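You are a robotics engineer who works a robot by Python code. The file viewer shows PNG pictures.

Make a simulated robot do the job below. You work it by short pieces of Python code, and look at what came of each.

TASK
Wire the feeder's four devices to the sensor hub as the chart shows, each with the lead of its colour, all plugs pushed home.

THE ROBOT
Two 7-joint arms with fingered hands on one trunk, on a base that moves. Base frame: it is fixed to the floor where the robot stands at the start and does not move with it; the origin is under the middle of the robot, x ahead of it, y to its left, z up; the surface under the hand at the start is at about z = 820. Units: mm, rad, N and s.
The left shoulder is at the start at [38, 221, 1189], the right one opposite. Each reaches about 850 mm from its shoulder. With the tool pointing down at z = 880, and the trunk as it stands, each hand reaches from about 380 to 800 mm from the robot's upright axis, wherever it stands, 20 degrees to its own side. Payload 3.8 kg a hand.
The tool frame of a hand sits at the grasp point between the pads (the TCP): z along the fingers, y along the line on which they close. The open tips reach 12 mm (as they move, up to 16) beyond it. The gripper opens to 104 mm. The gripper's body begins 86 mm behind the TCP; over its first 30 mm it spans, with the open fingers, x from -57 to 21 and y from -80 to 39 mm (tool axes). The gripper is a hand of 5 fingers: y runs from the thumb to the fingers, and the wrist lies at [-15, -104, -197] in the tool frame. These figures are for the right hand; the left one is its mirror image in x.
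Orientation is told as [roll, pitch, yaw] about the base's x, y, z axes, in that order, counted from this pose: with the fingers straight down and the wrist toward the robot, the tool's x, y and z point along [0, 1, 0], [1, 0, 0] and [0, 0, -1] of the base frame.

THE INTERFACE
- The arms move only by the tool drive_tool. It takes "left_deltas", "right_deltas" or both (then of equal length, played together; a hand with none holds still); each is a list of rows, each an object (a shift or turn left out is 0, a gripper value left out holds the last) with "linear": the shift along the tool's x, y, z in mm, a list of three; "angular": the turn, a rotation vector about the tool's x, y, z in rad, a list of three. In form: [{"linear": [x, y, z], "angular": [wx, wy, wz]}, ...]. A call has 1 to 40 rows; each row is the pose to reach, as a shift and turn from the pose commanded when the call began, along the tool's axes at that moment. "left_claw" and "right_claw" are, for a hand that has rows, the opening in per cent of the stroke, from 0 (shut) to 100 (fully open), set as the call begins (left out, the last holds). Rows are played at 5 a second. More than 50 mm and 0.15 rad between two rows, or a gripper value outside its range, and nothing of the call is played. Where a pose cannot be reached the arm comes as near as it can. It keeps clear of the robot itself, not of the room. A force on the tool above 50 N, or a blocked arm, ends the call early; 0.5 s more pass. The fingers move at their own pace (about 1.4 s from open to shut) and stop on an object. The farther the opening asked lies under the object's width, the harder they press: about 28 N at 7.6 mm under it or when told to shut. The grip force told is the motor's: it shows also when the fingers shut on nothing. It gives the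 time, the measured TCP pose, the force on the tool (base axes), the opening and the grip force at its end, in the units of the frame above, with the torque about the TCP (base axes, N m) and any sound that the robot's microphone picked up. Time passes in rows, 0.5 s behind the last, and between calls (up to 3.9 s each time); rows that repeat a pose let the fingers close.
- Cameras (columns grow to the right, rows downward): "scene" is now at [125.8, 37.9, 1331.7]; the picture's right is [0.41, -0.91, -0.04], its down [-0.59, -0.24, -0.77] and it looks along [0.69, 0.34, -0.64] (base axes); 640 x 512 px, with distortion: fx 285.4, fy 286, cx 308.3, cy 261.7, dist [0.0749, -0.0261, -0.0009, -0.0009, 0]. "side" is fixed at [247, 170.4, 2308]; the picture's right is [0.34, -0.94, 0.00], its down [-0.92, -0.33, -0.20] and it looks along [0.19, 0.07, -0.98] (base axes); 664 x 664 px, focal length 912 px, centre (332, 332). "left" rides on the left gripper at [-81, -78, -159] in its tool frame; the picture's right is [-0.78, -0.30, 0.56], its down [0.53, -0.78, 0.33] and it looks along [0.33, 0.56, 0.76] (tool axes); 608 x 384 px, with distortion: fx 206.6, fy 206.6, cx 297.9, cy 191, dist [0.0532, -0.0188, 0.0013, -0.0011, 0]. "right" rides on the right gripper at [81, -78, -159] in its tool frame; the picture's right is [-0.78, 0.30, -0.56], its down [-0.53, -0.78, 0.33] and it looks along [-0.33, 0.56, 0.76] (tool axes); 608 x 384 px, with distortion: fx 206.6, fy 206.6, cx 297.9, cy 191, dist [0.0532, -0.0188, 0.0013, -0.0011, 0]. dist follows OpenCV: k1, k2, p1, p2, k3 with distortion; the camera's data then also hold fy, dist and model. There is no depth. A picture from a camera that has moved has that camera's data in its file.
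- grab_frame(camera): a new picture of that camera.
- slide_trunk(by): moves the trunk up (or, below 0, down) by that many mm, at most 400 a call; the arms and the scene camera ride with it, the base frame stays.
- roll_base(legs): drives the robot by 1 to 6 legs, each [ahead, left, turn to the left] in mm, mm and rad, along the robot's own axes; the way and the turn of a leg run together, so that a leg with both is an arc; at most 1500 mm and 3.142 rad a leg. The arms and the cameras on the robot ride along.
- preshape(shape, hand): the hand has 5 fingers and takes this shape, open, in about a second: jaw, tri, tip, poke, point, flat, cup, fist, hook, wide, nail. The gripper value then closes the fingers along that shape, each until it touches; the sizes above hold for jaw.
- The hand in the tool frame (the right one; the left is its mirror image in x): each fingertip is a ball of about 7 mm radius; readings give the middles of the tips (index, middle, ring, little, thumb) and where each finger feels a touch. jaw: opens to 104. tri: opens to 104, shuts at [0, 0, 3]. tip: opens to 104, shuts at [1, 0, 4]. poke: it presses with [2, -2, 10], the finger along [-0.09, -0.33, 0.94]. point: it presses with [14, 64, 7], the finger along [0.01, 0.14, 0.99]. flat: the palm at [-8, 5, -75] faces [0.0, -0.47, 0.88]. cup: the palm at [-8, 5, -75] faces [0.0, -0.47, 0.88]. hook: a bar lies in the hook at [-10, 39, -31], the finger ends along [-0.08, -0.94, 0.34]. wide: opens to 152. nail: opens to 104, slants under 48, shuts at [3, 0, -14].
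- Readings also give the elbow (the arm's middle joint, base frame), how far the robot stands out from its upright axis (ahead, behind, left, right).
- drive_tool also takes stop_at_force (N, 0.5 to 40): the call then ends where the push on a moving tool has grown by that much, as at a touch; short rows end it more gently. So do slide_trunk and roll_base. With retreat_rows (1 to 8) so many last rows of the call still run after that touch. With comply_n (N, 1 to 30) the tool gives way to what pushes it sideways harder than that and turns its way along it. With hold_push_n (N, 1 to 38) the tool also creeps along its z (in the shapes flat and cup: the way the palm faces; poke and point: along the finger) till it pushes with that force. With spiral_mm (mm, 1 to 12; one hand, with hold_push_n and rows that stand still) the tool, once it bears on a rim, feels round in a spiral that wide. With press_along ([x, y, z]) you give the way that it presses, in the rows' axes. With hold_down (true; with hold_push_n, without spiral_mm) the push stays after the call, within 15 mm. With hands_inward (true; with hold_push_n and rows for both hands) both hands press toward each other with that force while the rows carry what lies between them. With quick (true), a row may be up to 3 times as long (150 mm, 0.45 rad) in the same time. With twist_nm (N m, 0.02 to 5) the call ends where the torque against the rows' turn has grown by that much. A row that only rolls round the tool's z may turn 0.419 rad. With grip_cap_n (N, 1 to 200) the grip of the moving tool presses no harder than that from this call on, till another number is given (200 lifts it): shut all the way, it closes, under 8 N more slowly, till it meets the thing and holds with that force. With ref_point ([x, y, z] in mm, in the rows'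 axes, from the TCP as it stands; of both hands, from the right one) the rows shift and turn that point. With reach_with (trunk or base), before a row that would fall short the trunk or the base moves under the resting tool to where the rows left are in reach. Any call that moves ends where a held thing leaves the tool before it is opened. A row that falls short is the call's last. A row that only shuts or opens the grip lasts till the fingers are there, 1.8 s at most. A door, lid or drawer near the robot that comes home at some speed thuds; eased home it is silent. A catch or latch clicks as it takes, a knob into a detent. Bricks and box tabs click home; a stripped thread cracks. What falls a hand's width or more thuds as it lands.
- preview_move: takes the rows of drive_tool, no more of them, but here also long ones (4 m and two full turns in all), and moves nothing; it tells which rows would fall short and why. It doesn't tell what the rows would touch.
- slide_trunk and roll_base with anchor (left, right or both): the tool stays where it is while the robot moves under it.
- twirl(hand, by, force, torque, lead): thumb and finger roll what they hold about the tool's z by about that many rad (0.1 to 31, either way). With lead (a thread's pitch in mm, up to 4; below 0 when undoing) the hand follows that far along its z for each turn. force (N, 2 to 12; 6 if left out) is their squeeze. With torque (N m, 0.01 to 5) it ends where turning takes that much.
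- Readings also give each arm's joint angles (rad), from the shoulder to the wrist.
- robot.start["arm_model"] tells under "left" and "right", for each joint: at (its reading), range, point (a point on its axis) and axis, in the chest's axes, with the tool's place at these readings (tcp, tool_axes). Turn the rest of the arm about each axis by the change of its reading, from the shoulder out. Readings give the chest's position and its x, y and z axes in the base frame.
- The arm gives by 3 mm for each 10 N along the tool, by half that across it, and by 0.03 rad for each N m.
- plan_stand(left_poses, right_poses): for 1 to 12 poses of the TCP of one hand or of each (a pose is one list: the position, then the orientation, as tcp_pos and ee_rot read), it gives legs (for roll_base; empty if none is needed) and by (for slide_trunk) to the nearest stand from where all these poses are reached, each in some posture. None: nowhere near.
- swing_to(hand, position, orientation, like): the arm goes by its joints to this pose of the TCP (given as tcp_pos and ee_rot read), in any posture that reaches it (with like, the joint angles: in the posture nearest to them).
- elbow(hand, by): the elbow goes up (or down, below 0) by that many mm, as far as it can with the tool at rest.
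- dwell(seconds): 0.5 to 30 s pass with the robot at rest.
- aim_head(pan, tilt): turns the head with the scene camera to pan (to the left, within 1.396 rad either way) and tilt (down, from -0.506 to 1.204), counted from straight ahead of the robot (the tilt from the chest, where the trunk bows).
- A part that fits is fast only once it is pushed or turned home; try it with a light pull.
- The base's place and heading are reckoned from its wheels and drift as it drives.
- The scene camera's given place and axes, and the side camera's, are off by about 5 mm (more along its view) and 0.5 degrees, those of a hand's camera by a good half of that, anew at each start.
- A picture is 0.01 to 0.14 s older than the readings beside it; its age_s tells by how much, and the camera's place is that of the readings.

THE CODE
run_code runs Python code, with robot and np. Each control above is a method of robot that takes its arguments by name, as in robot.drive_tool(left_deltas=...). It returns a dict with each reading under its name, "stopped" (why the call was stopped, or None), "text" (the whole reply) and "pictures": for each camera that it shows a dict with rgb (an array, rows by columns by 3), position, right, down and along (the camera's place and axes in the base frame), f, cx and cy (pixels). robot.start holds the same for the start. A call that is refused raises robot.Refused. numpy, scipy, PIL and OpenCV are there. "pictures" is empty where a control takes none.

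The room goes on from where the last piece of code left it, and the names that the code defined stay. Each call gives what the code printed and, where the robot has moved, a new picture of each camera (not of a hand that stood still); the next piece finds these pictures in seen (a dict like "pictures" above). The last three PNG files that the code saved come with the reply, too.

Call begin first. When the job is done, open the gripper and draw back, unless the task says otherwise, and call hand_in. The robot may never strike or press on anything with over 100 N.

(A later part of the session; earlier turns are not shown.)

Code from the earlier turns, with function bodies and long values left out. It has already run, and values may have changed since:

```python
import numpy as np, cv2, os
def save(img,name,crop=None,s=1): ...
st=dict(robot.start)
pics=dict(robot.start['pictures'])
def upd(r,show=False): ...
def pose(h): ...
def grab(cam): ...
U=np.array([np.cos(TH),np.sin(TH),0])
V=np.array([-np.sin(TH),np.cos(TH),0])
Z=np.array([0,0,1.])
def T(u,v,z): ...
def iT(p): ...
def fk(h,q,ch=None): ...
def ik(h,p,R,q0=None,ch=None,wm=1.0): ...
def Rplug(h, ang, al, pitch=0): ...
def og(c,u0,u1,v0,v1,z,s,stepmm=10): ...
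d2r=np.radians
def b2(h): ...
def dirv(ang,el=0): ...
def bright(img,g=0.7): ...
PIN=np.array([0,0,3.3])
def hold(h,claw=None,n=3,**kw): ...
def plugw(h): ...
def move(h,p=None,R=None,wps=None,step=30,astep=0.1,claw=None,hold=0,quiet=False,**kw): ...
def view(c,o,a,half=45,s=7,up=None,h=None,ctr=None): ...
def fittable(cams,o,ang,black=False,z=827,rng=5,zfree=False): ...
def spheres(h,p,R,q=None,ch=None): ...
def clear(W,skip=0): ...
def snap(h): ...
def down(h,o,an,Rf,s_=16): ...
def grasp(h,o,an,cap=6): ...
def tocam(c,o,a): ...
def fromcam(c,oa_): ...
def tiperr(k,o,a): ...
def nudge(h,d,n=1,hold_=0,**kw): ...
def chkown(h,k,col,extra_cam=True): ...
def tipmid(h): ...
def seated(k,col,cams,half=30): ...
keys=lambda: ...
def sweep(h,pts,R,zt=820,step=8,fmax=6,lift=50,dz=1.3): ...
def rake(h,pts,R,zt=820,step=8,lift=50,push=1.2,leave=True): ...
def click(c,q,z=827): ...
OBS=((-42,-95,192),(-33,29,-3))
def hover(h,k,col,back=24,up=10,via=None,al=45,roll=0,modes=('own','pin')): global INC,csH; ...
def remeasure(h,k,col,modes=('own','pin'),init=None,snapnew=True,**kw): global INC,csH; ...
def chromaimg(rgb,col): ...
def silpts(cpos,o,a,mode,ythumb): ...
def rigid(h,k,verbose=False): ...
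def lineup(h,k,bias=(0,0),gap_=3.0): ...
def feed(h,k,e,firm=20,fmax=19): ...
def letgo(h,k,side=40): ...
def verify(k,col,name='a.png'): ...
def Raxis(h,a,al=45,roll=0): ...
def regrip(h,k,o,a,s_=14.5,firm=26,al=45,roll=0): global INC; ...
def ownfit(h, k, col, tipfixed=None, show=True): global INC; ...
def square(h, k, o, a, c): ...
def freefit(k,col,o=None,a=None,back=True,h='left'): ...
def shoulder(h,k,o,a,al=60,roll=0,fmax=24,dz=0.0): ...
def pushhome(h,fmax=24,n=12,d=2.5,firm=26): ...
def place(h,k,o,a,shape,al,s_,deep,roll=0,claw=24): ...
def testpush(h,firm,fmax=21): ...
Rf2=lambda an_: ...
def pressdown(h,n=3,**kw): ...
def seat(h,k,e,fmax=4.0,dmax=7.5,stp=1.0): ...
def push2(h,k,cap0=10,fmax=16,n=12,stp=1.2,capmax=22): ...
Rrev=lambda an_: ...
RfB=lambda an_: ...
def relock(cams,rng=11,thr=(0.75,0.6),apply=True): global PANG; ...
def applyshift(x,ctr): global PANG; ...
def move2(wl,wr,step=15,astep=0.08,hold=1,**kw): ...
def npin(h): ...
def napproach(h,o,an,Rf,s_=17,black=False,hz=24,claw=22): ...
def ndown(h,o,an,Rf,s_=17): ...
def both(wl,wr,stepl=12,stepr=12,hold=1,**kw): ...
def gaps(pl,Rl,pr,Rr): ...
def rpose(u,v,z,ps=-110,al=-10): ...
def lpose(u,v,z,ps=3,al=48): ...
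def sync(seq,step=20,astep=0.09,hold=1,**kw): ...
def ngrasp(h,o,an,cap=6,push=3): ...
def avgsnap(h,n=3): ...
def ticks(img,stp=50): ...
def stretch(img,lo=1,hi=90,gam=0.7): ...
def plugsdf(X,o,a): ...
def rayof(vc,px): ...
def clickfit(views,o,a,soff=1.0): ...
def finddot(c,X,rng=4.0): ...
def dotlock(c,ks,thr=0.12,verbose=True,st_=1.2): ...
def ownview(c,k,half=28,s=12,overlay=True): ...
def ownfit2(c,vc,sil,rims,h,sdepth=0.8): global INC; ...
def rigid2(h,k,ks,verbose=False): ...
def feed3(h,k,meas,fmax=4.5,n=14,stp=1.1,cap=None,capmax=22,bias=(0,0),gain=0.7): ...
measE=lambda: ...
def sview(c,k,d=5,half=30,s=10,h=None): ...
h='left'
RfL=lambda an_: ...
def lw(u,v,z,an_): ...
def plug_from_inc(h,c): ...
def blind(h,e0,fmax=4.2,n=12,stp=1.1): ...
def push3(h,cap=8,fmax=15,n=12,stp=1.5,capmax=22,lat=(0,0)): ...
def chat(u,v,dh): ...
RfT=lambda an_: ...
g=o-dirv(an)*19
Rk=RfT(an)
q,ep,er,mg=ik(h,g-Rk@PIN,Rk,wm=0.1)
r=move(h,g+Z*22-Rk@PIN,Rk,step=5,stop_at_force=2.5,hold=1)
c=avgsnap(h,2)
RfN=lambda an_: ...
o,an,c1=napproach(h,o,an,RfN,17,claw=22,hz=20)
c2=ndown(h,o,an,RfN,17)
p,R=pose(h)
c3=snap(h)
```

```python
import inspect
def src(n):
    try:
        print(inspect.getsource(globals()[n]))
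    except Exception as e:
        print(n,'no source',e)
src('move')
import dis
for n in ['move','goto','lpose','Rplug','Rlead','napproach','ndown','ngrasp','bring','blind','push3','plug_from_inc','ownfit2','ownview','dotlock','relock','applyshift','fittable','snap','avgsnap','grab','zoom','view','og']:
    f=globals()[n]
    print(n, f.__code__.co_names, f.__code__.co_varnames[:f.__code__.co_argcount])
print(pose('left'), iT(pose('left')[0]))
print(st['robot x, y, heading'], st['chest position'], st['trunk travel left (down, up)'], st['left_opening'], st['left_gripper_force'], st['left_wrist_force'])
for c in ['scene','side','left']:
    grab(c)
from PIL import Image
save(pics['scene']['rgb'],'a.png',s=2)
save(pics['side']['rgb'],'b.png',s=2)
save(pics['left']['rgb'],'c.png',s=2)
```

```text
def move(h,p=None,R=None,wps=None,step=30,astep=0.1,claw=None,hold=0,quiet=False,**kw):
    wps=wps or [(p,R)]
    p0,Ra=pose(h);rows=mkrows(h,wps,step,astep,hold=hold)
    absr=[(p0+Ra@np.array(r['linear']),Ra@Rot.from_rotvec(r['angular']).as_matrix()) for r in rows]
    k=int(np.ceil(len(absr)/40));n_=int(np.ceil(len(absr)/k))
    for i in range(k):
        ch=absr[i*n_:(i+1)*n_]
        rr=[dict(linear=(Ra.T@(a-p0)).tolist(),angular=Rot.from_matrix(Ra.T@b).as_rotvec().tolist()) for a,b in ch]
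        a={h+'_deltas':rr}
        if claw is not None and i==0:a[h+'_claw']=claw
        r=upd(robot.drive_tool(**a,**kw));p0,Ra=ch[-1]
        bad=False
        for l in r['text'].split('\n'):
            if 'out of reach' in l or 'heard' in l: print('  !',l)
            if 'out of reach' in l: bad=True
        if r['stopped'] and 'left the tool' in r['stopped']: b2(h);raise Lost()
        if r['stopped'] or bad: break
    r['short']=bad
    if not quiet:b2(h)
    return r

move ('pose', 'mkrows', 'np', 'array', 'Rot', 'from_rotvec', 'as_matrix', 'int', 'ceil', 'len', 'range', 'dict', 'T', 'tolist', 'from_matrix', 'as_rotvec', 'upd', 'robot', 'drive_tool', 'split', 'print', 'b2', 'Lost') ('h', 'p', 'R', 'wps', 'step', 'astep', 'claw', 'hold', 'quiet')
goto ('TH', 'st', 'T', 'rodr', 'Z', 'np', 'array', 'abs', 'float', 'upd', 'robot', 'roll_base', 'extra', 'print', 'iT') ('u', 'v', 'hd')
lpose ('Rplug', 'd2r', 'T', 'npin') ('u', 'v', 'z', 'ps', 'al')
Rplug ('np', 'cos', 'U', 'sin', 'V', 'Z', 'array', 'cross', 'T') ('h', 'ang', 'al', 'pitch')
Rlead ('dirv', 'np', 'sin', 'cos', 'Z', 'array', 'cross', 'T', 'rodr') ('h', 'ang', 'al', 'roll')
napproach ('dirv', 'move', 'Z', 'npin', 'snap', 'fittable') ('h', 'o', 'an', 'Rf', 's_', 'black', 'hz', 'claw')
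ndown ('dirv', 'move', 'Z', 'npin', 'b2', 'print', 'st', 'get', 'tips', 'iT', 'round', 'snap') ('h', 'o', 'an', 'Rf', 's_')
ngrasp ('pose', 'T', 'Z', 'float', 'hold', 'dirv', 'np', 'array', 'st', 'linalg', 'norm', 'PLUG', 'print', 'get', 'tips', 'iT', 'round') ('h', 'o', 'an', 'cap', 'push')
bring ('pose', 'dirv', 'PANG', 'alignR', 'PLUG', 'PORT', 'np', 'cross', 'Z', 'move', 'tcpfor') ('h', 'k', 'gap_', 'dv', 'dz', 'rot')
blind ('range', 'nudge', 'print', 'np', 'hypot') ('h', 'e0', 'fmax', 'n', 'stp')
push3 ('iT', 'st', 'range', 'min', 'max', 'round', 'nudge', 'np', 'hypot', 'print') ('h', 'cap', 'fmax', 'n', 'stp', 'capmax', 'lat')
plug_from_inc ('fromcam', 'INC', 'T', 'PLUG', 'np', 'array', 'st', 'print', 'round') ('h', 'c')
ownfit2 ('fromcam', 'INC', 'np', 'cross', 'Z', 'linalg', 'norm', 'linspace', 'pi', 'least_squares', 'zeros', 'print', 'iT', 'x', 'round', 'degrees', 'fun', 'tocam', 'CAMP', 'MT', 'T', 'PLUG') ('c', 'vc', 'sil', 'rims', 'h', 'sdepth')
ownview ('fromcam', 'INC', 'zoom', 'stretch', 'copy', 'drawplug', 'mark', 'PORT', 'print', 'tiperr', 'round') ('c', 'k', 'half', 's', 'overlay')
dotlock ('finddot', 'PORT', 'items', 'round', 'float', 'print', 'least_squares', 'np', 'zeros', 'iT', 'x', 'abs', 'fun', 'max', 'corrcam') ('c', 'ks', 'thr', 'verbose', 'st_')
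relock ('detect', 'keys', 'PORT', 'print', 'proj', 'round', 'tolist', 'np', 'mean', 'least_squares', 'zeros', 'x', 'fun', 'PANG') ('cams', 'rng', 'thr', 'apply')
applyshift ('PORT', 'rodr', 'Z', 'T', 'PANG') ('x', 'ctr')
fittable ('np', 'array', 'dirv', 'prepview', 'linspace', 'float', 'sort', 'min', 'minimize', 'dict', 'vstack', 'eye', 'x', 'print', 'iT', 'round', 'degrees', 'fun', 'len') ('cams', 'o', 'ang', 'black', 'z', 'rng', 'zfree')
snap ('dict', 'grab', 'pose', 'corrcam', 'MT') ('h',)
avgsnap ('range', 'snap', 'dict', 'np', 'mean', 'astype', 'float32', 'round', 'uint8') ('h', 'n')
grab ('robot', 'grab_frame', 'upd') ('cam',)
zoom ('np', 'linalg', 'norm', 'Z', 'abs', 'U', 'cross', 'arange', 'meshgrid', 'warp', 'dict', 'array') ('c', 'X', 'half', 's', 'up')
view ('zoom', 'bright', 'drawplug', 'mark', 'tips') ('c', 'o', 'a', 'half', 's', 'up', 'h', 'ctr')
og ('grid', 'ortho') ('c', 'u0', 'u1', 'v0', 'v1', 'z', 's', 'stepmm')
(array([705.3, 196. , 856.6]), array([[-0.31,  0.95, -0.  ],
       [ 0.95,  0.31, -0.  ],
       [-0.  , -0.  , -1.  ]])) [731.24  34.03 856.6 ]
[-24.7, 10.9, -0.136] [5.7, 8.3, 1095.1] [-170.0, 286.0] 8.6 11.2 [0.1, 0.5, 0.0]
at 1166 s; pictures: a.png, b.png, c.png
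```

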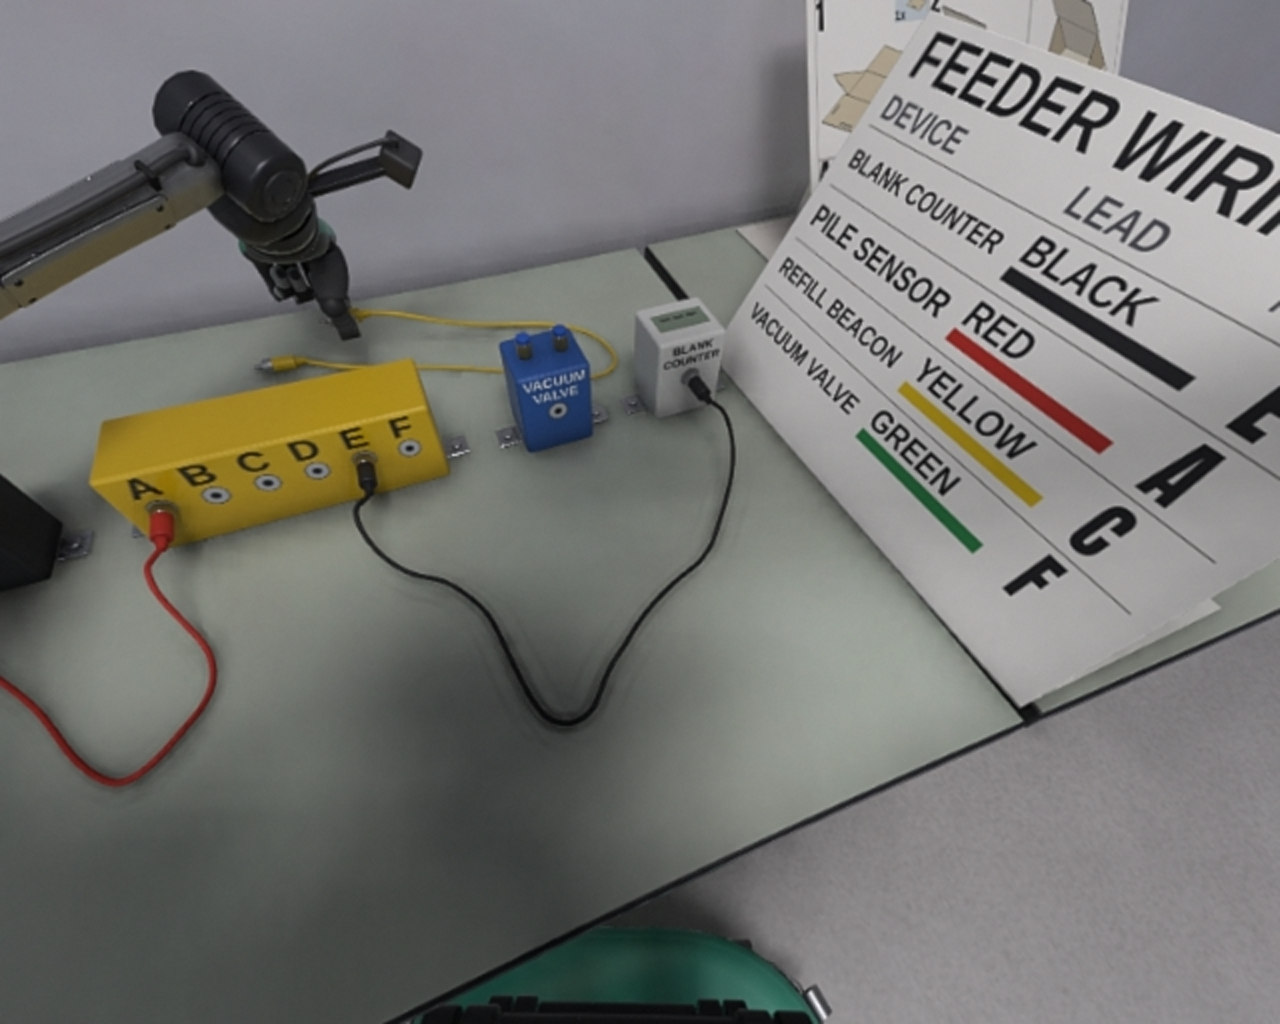

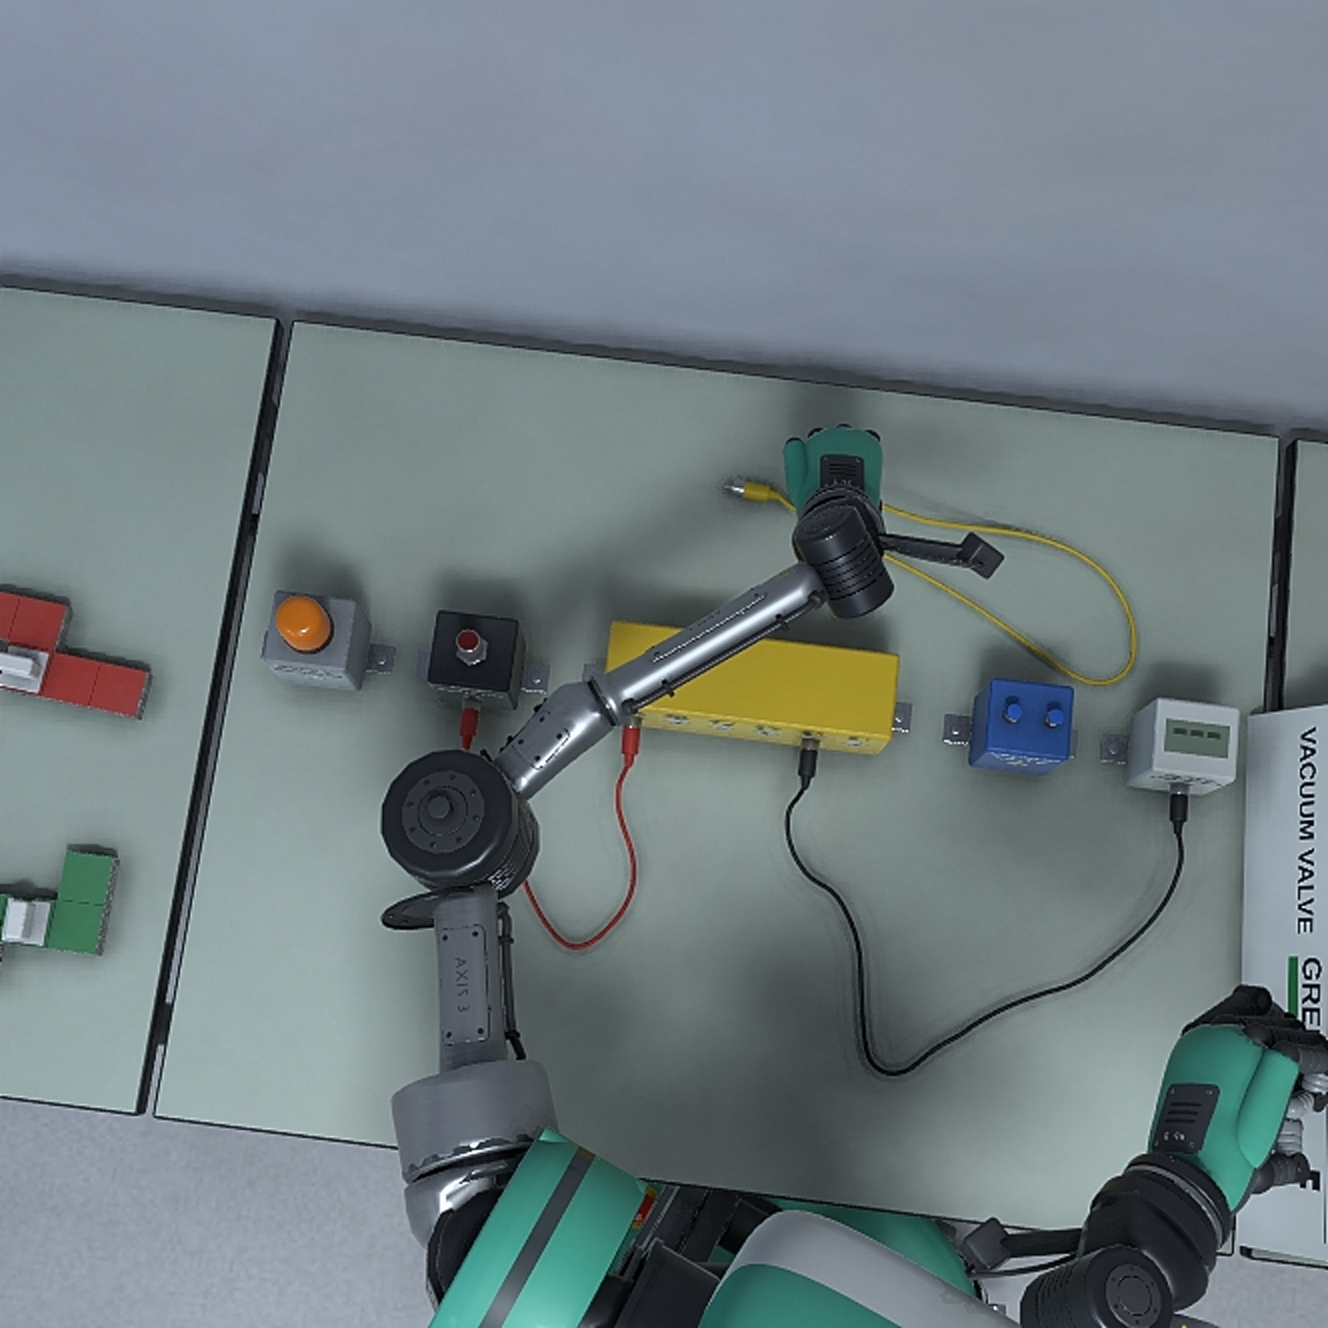

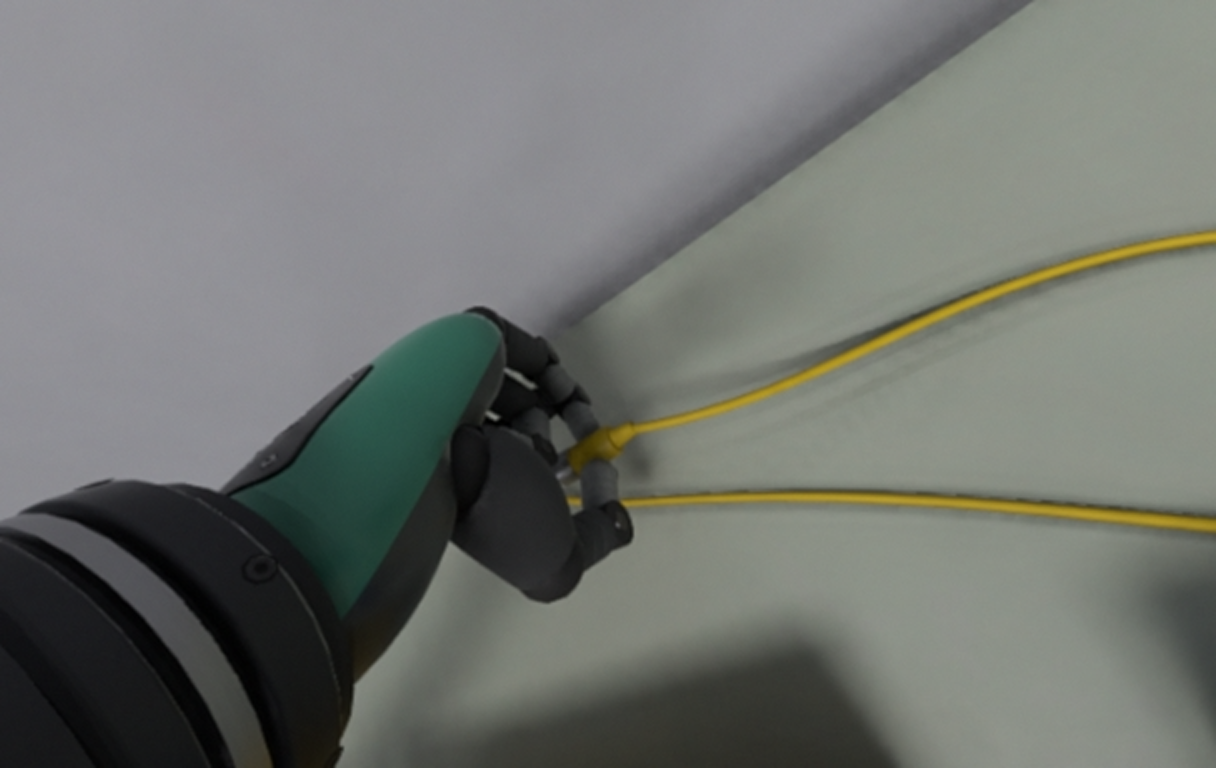

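```python
h='left'
q=np.array(st['left_joint angles'])
path=[(731,34,950,95,0),(660,20,1000,80,0),(560,40,1010,50,0),(460,80,980,15,0),(410,105,900,0,0),(400,110,830,0,0),(400,110,860,0,48),(400,110,827,0,48),(490,113,865,1,48),(515,113,865,1,48)]
for w in path:
    p,R=lpose(*w);q,e1,e2,m=ik(h,p,R,q,wm=0.1);print(w,q.round(2),round(e1,1),round(e2,3),round(m,2),iT(fk(h,q)[2][3]).round())
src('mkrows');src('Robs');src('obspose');print(OBS)
```

```text
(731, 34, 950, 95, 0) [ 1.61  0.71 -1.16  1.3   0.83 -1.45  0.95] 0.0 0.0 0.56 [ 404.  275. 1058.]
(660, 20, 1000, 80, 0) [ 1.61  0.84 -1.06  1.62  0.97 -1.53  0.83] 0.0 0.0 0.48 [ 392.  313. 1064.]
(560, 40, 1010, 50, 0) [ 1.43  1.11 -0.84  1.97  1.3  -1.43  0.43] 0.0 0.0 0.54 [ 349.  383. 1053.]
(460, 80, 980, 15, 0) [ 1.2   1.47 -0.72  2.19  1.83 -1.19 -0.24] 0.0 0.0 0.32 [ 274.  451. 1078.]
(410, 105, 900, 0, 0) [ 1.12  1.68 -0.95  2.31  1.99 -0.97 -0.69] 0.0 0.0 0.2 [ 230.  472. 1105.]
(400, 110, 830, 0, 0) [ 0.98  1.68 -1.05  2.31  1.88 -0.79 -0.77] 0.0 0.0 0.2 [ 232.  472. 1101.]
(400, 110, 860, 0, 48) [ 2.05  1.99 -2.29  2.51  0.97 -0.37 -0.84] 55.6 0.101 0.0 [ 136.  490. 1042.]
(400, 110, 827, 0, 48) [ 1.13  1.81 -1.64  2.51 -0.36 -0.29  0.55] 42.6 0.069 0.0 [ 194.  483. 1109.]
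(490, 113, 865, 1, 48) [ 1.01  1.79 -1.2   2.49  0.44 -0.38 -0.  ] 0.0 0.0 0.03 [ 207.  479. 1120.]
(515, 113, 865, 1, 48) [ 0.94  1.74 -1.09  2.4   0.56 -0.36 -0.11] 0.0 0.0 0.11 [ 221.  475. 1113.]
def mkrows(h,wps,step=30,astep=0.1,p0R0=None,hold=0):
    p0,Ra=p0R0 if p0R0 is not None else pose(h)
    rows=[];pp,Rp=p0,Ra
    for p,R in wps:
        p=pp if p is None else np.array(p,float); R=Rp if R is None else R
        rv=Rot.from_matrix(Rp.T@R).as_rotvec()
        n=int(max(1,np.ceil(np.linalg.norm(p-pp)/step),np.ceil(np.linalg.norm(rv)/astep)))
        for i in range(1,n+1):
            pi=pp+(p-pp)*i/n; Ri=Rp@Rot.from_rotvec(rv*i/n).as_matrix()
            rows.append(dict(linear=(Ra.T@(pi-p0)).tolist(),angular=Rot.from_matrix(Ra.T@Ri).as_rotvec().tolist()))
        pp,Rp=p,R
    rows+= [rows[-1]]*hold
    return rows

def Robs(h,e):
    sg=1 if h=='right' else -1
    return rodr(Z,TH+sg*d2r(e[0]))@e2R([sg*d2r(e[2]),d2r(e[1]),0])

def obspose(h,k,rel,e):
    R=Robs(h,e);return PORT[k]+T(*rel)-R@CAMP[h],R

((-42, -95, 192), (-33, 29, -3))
at 1166 s; pictures: none, as the robot has not moved
```

```python
r=move(h,wps=[lpose(731,34,940,95,0),lpose(670,22,995,82,0),lpose(580,35,1005,55,0)],step=14,astep=0.06,hold=2)
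save(grab('scene')['rgb'],'a.png',s=2)
save(grab('side')['rgb'],'b.png',crop=(100,120,664,620),s=2)
save(grab('left')['rgb'],'c.png',s=1.6)
```

```text
L t1171 p [579.4  36.6 990. ] F [0.  0.  0.6] open 8.3 g 11.2 elb [ 353.  377. 1073.] q [ 1.59  1.11 -1.05  1.93  1.29 -1.37  0.53]
at 1171 s; pictures: scene, left, side, a.png, b.png, c.png
```

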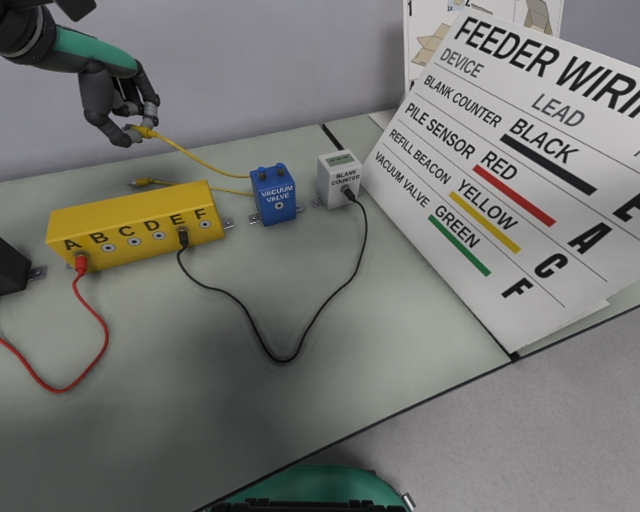

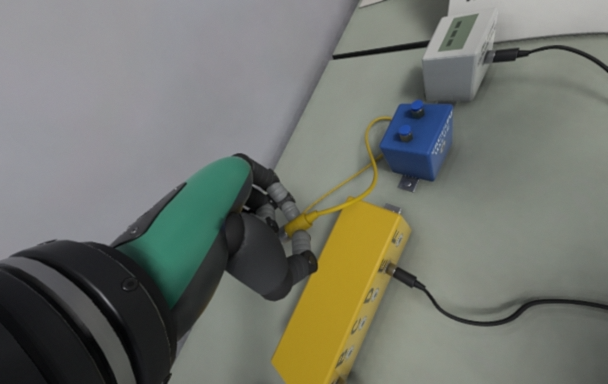

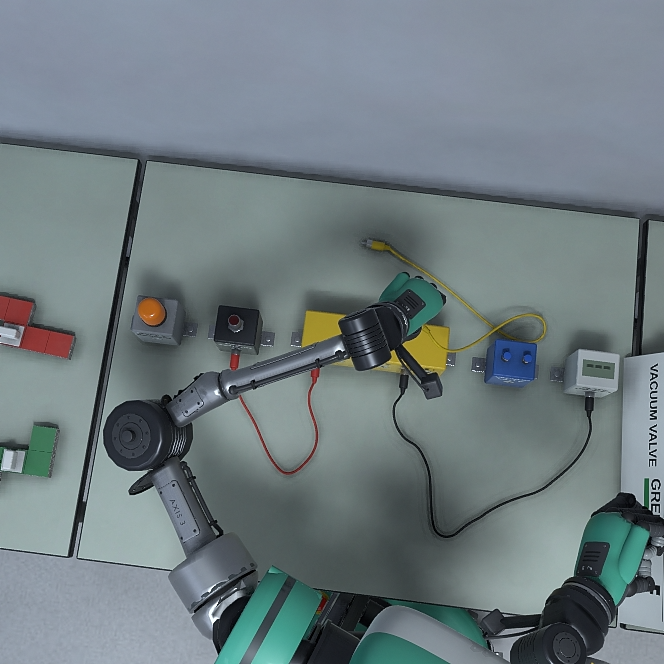

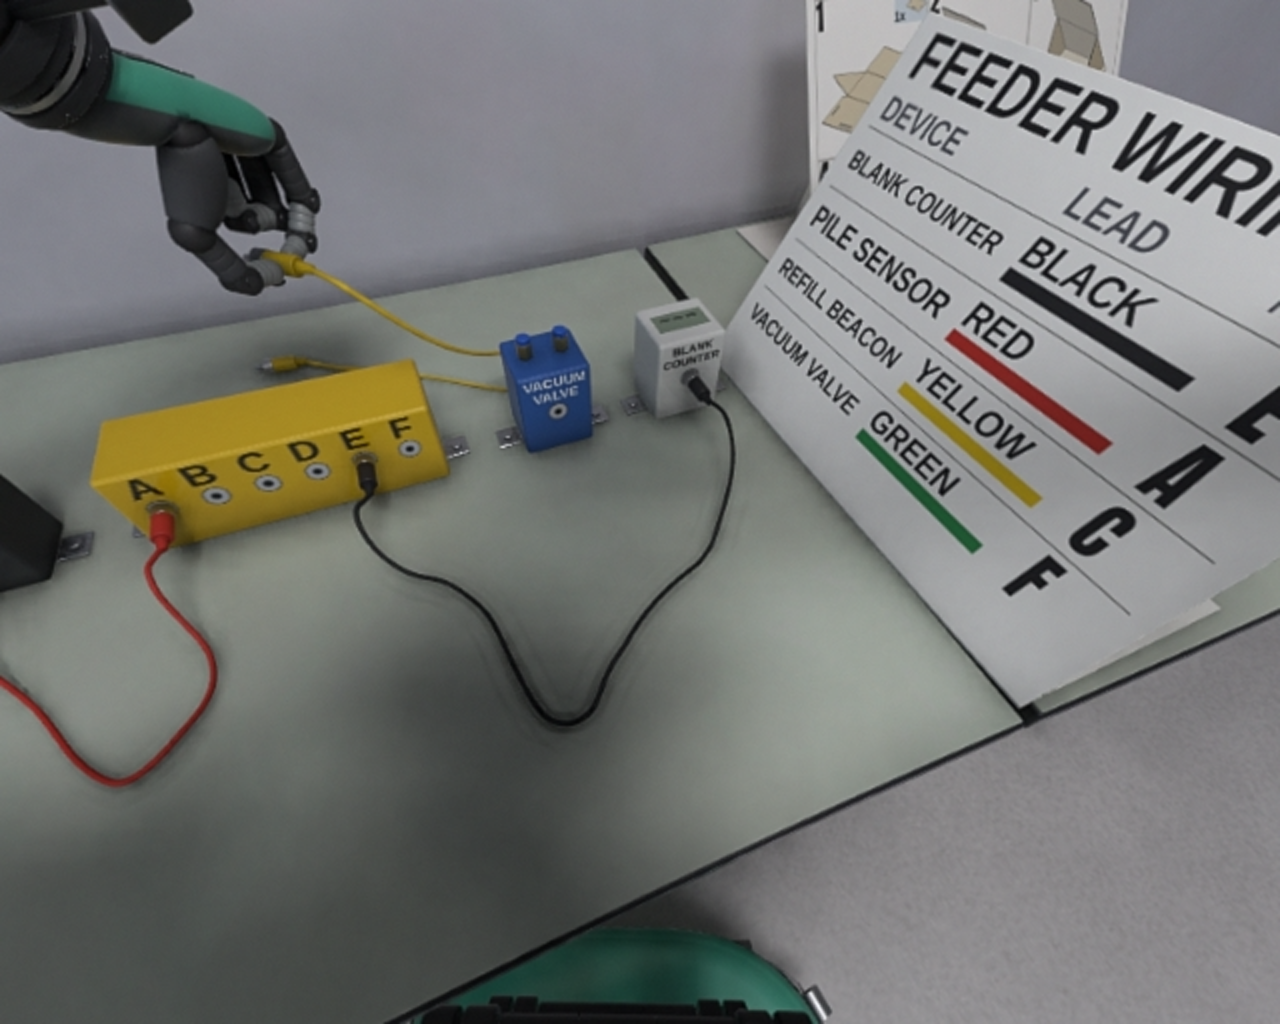

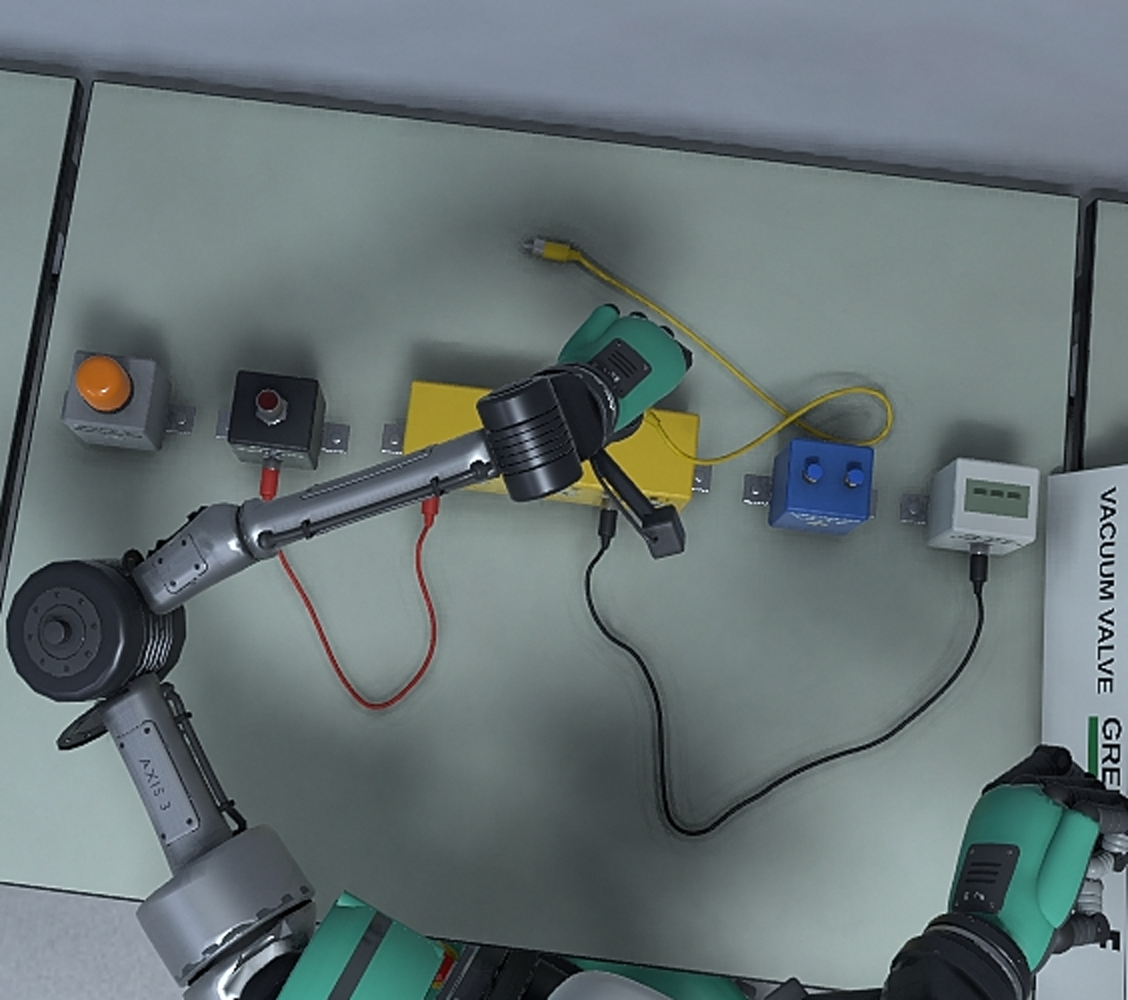

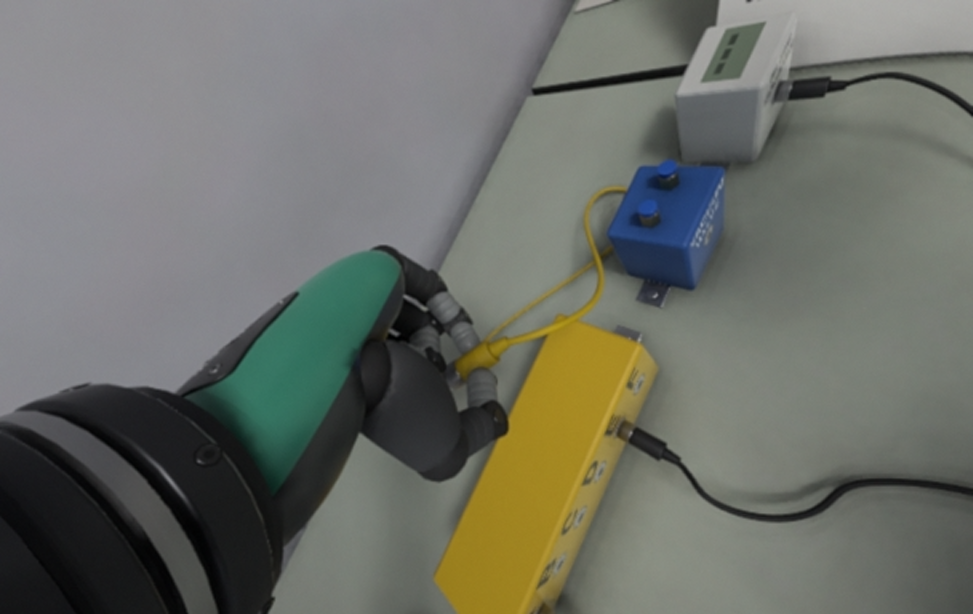

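```python
r=move(h,wps=[lpose(540,50,1090,45,0),lpose(500,70,1130,30,0)],step=12,astep=0.06,hold=3)
save(grab('side')['rgb'],'b.png',crop=(100,120,664,620),s=2)
```

```text
L t1174 p [ 502.1   71.3 1114.7] F [ 0.8 -0.2 -0.7] open 8.3 g 10.6 elb [ 340.  397. 1103.] q [ 1.77  1.17 -0.85  1.9   1.75 -1.59  0.11]
at 1174 s; pictures: scene, left, side, b.png
```

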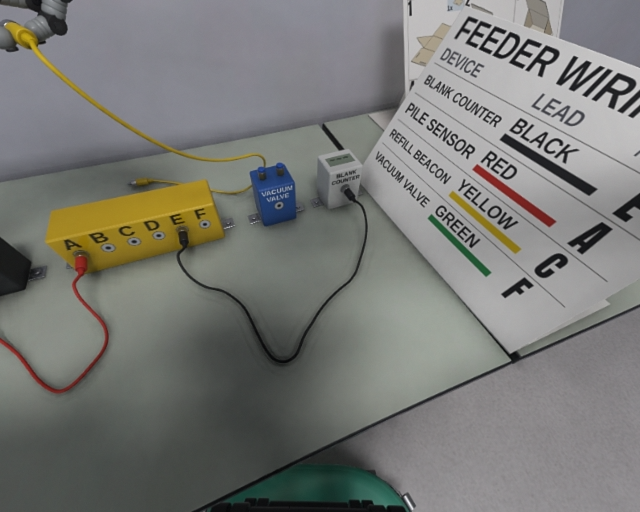

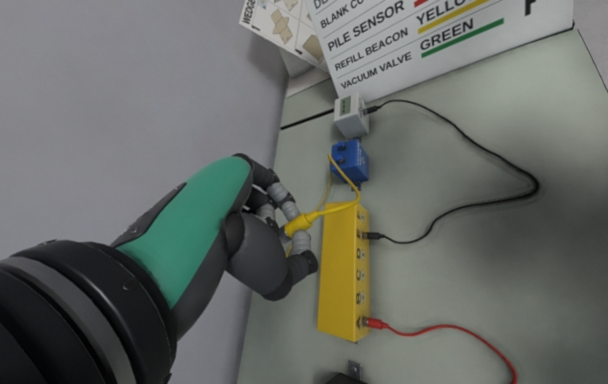

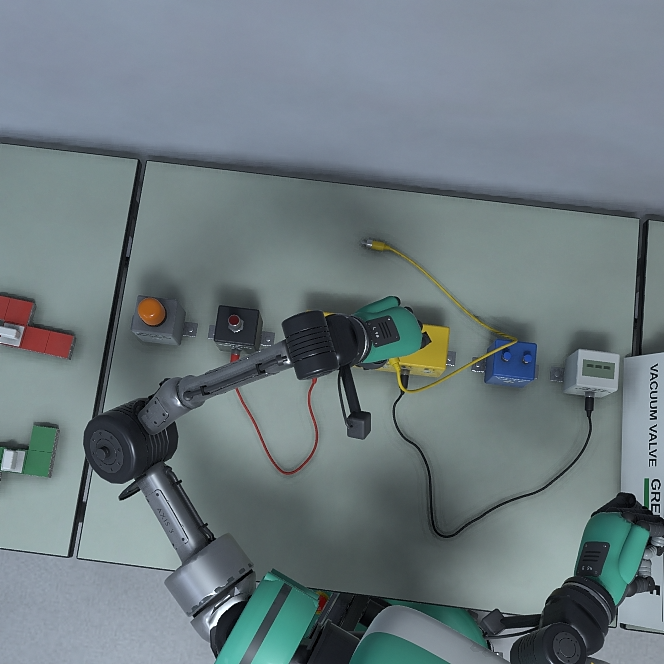

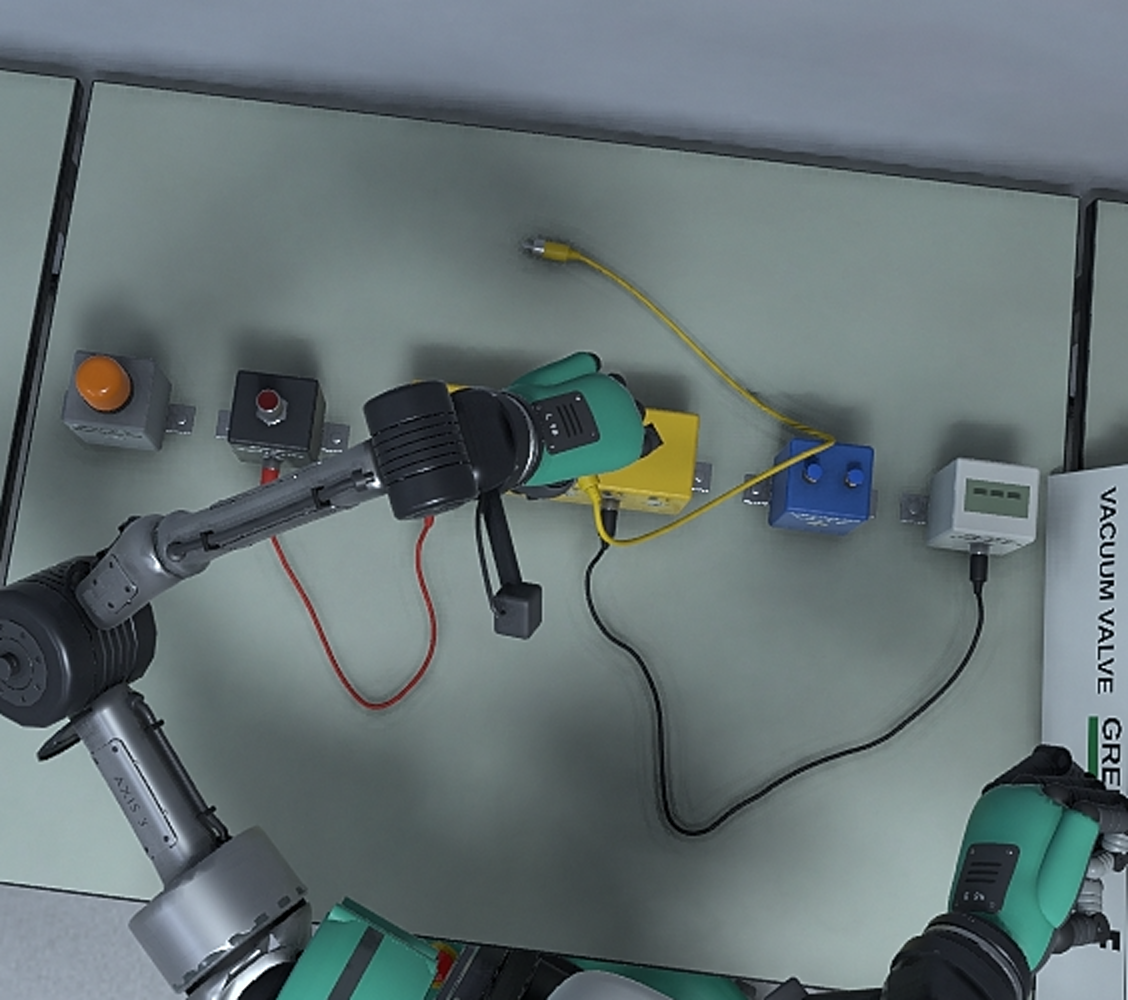

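```python
r=move(h,wps=[lpose(445,135,1130,22,0),lpose(420,125,1020,15,0)],step=10,astep=0.06,hold=3)
save(grab('side')['rgb'],'b.png',crop=(100,120,664,620),s=2)
```

```text
L t1179 p [ 423.1  125.7 1005.8] F [ 1.1 -0.4 -1. ] open 8.4 g 10.9 elb [ 212.  477. 1106.] q [ 1.5   1.72 -0.89  2.29  2.07 -1.22 -0.33]
at 1179 s; pictures: scene, left, side, b.png
```

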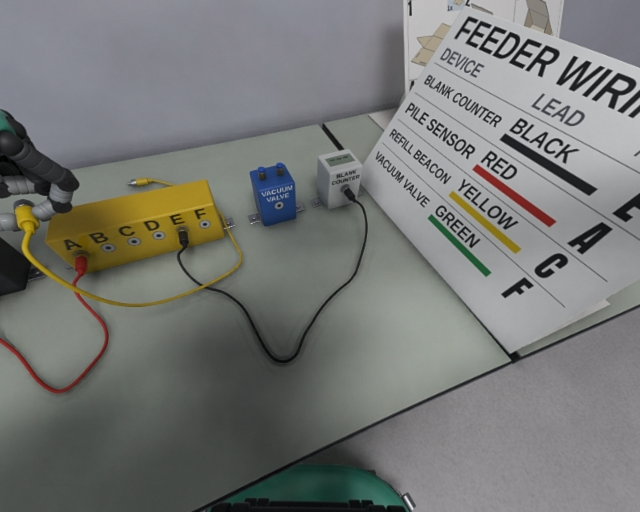

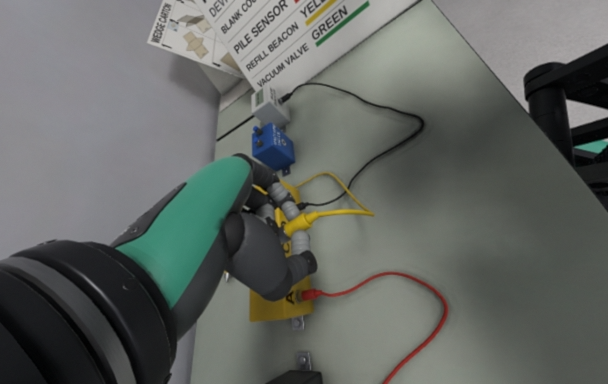

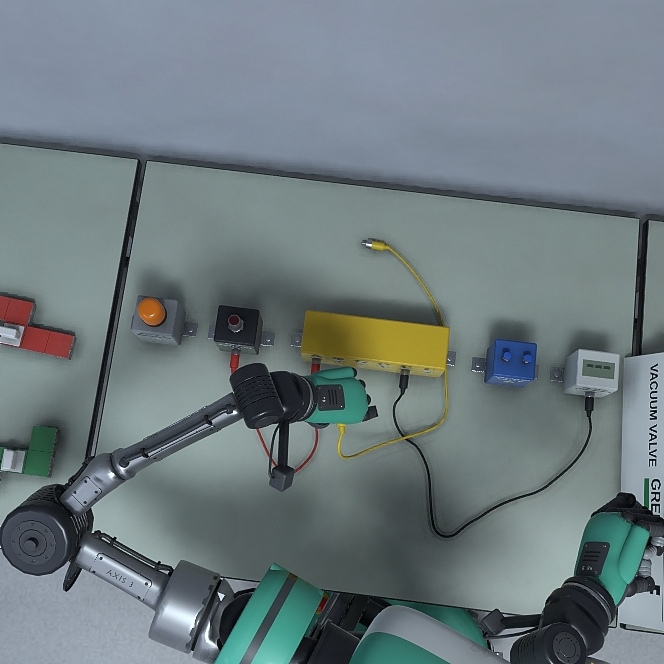

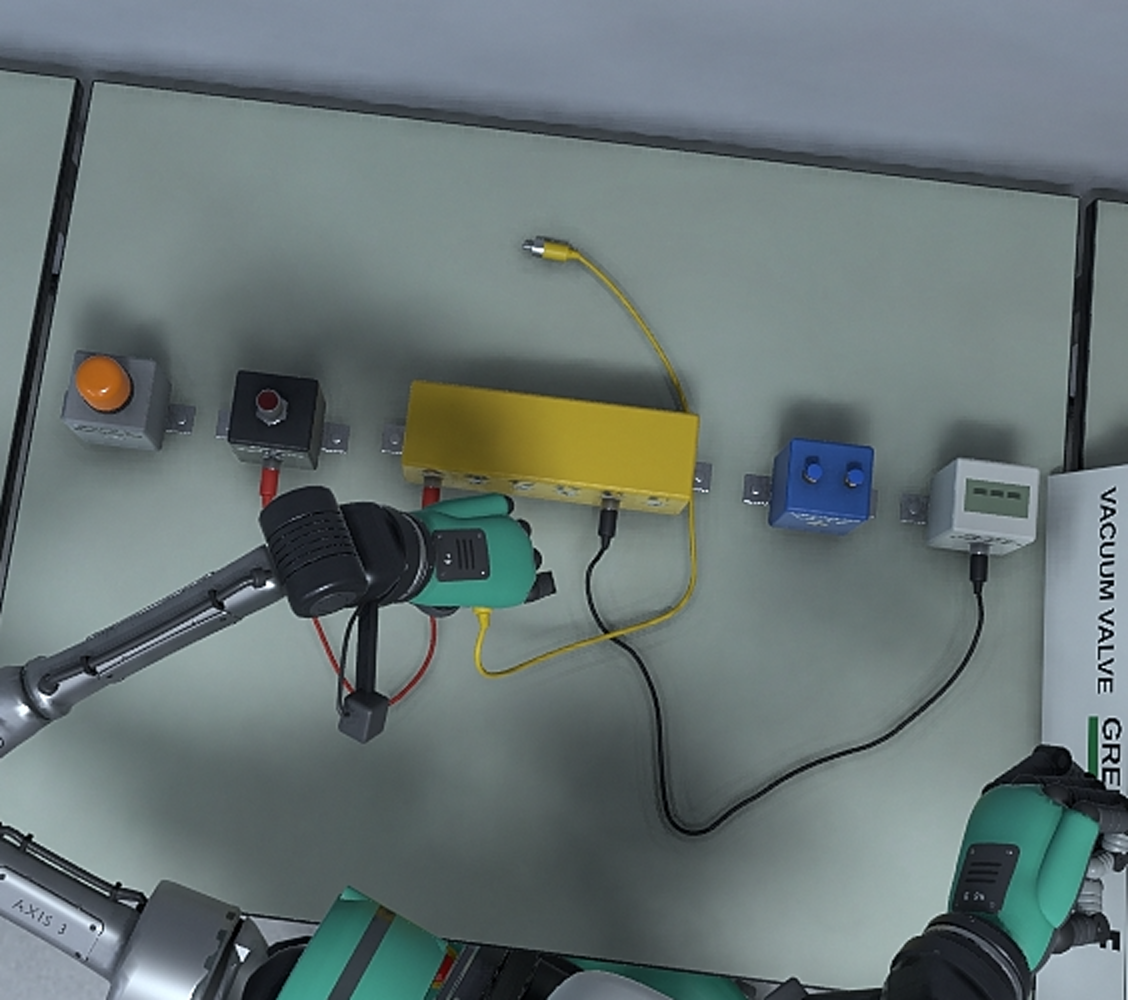

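```python
r=move(h,wps=[lpose(400,115,900,8,0),lpose(395,112,845,3,0)],step=10,astep=0.06,hold=2)
r=move(h,*lpose(395,112,825,3,0),step=2,stop_at_force=2.5)
c=snap('left');save(c['rgb'],'a.png',s=1.6)
```

```text
L t1184 p [398.2 111.4 832. ] F [0.8 0.  0.2] open 8.4 g 11.1 elb [ 215.  477. 1103.] q [ 1.29  1.72 -1.32  2.36  1.86 -0.81 -0.7 ]
STOPPED: stopped in row 11 (left hand): the force on the tool changed by as much as was asked; the commanded pose now lies on the row's line, as far along as the tool got
L t1186 p [398.  112.4 813.5] F [ 0.5 -0.6  0.9] open 8.4 g 11.1 elb [ 220.  472. 1100.] q [ 1.26  1.7  -1.35  2.34  1.83 -0.77 -0.71]
at 1187 s; pictures: scene, left, side, a.png
```

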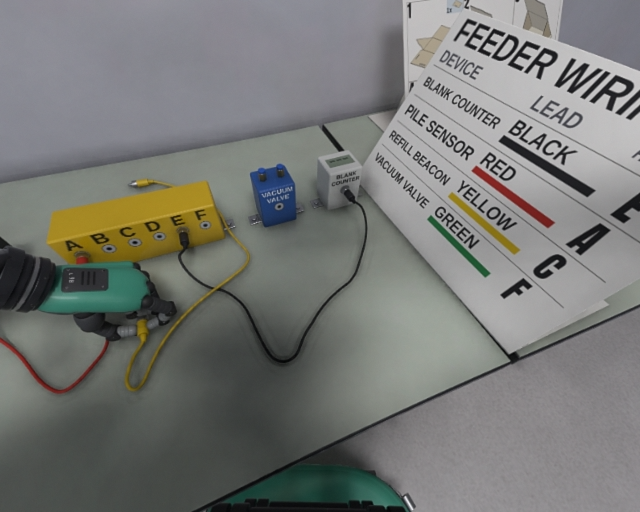

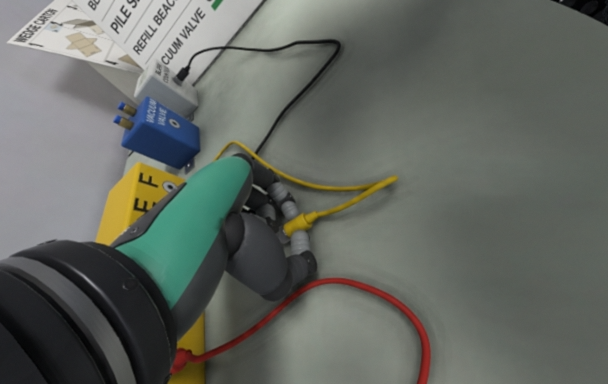

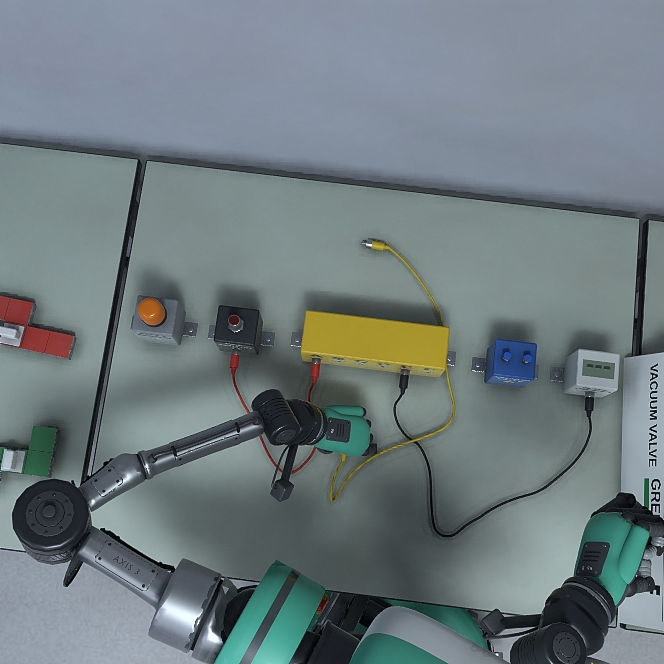

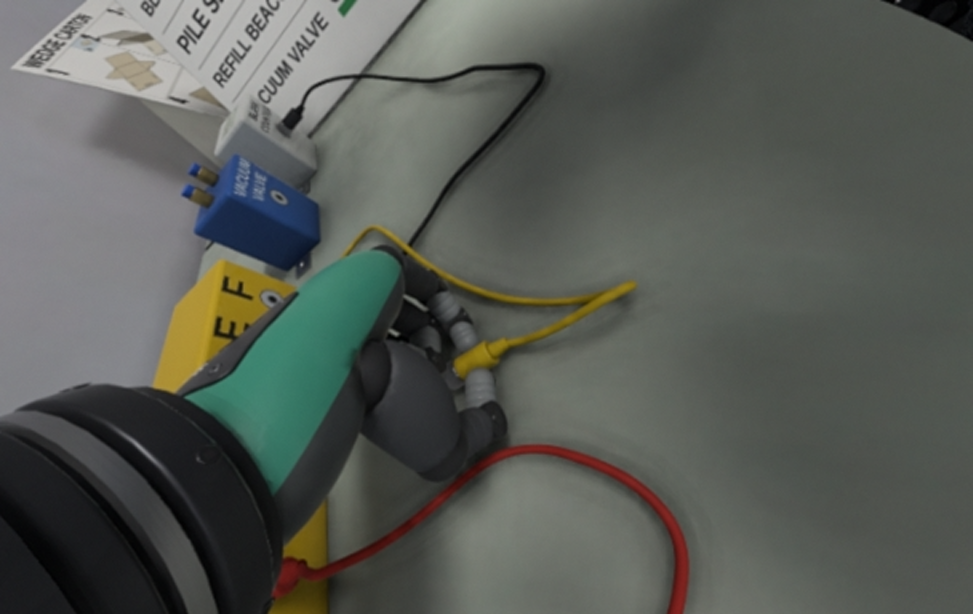

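```python
r=hold(h,20,8);b2(h)
c=snap('left');save(c['rgb'],'a.png',s=1.6)
```

```text
L t1189 p [398.8 112.7 813.1] F [ 0.3 -0.3  3.2] open 21.7 g 0.0 elb [ 222.  478. 1097.] q [ 1.26  1.7  -1.35  2.34  1.83 -0.77 -0.71]
at 1190 s; pictures: scene, left, side, a.png
```

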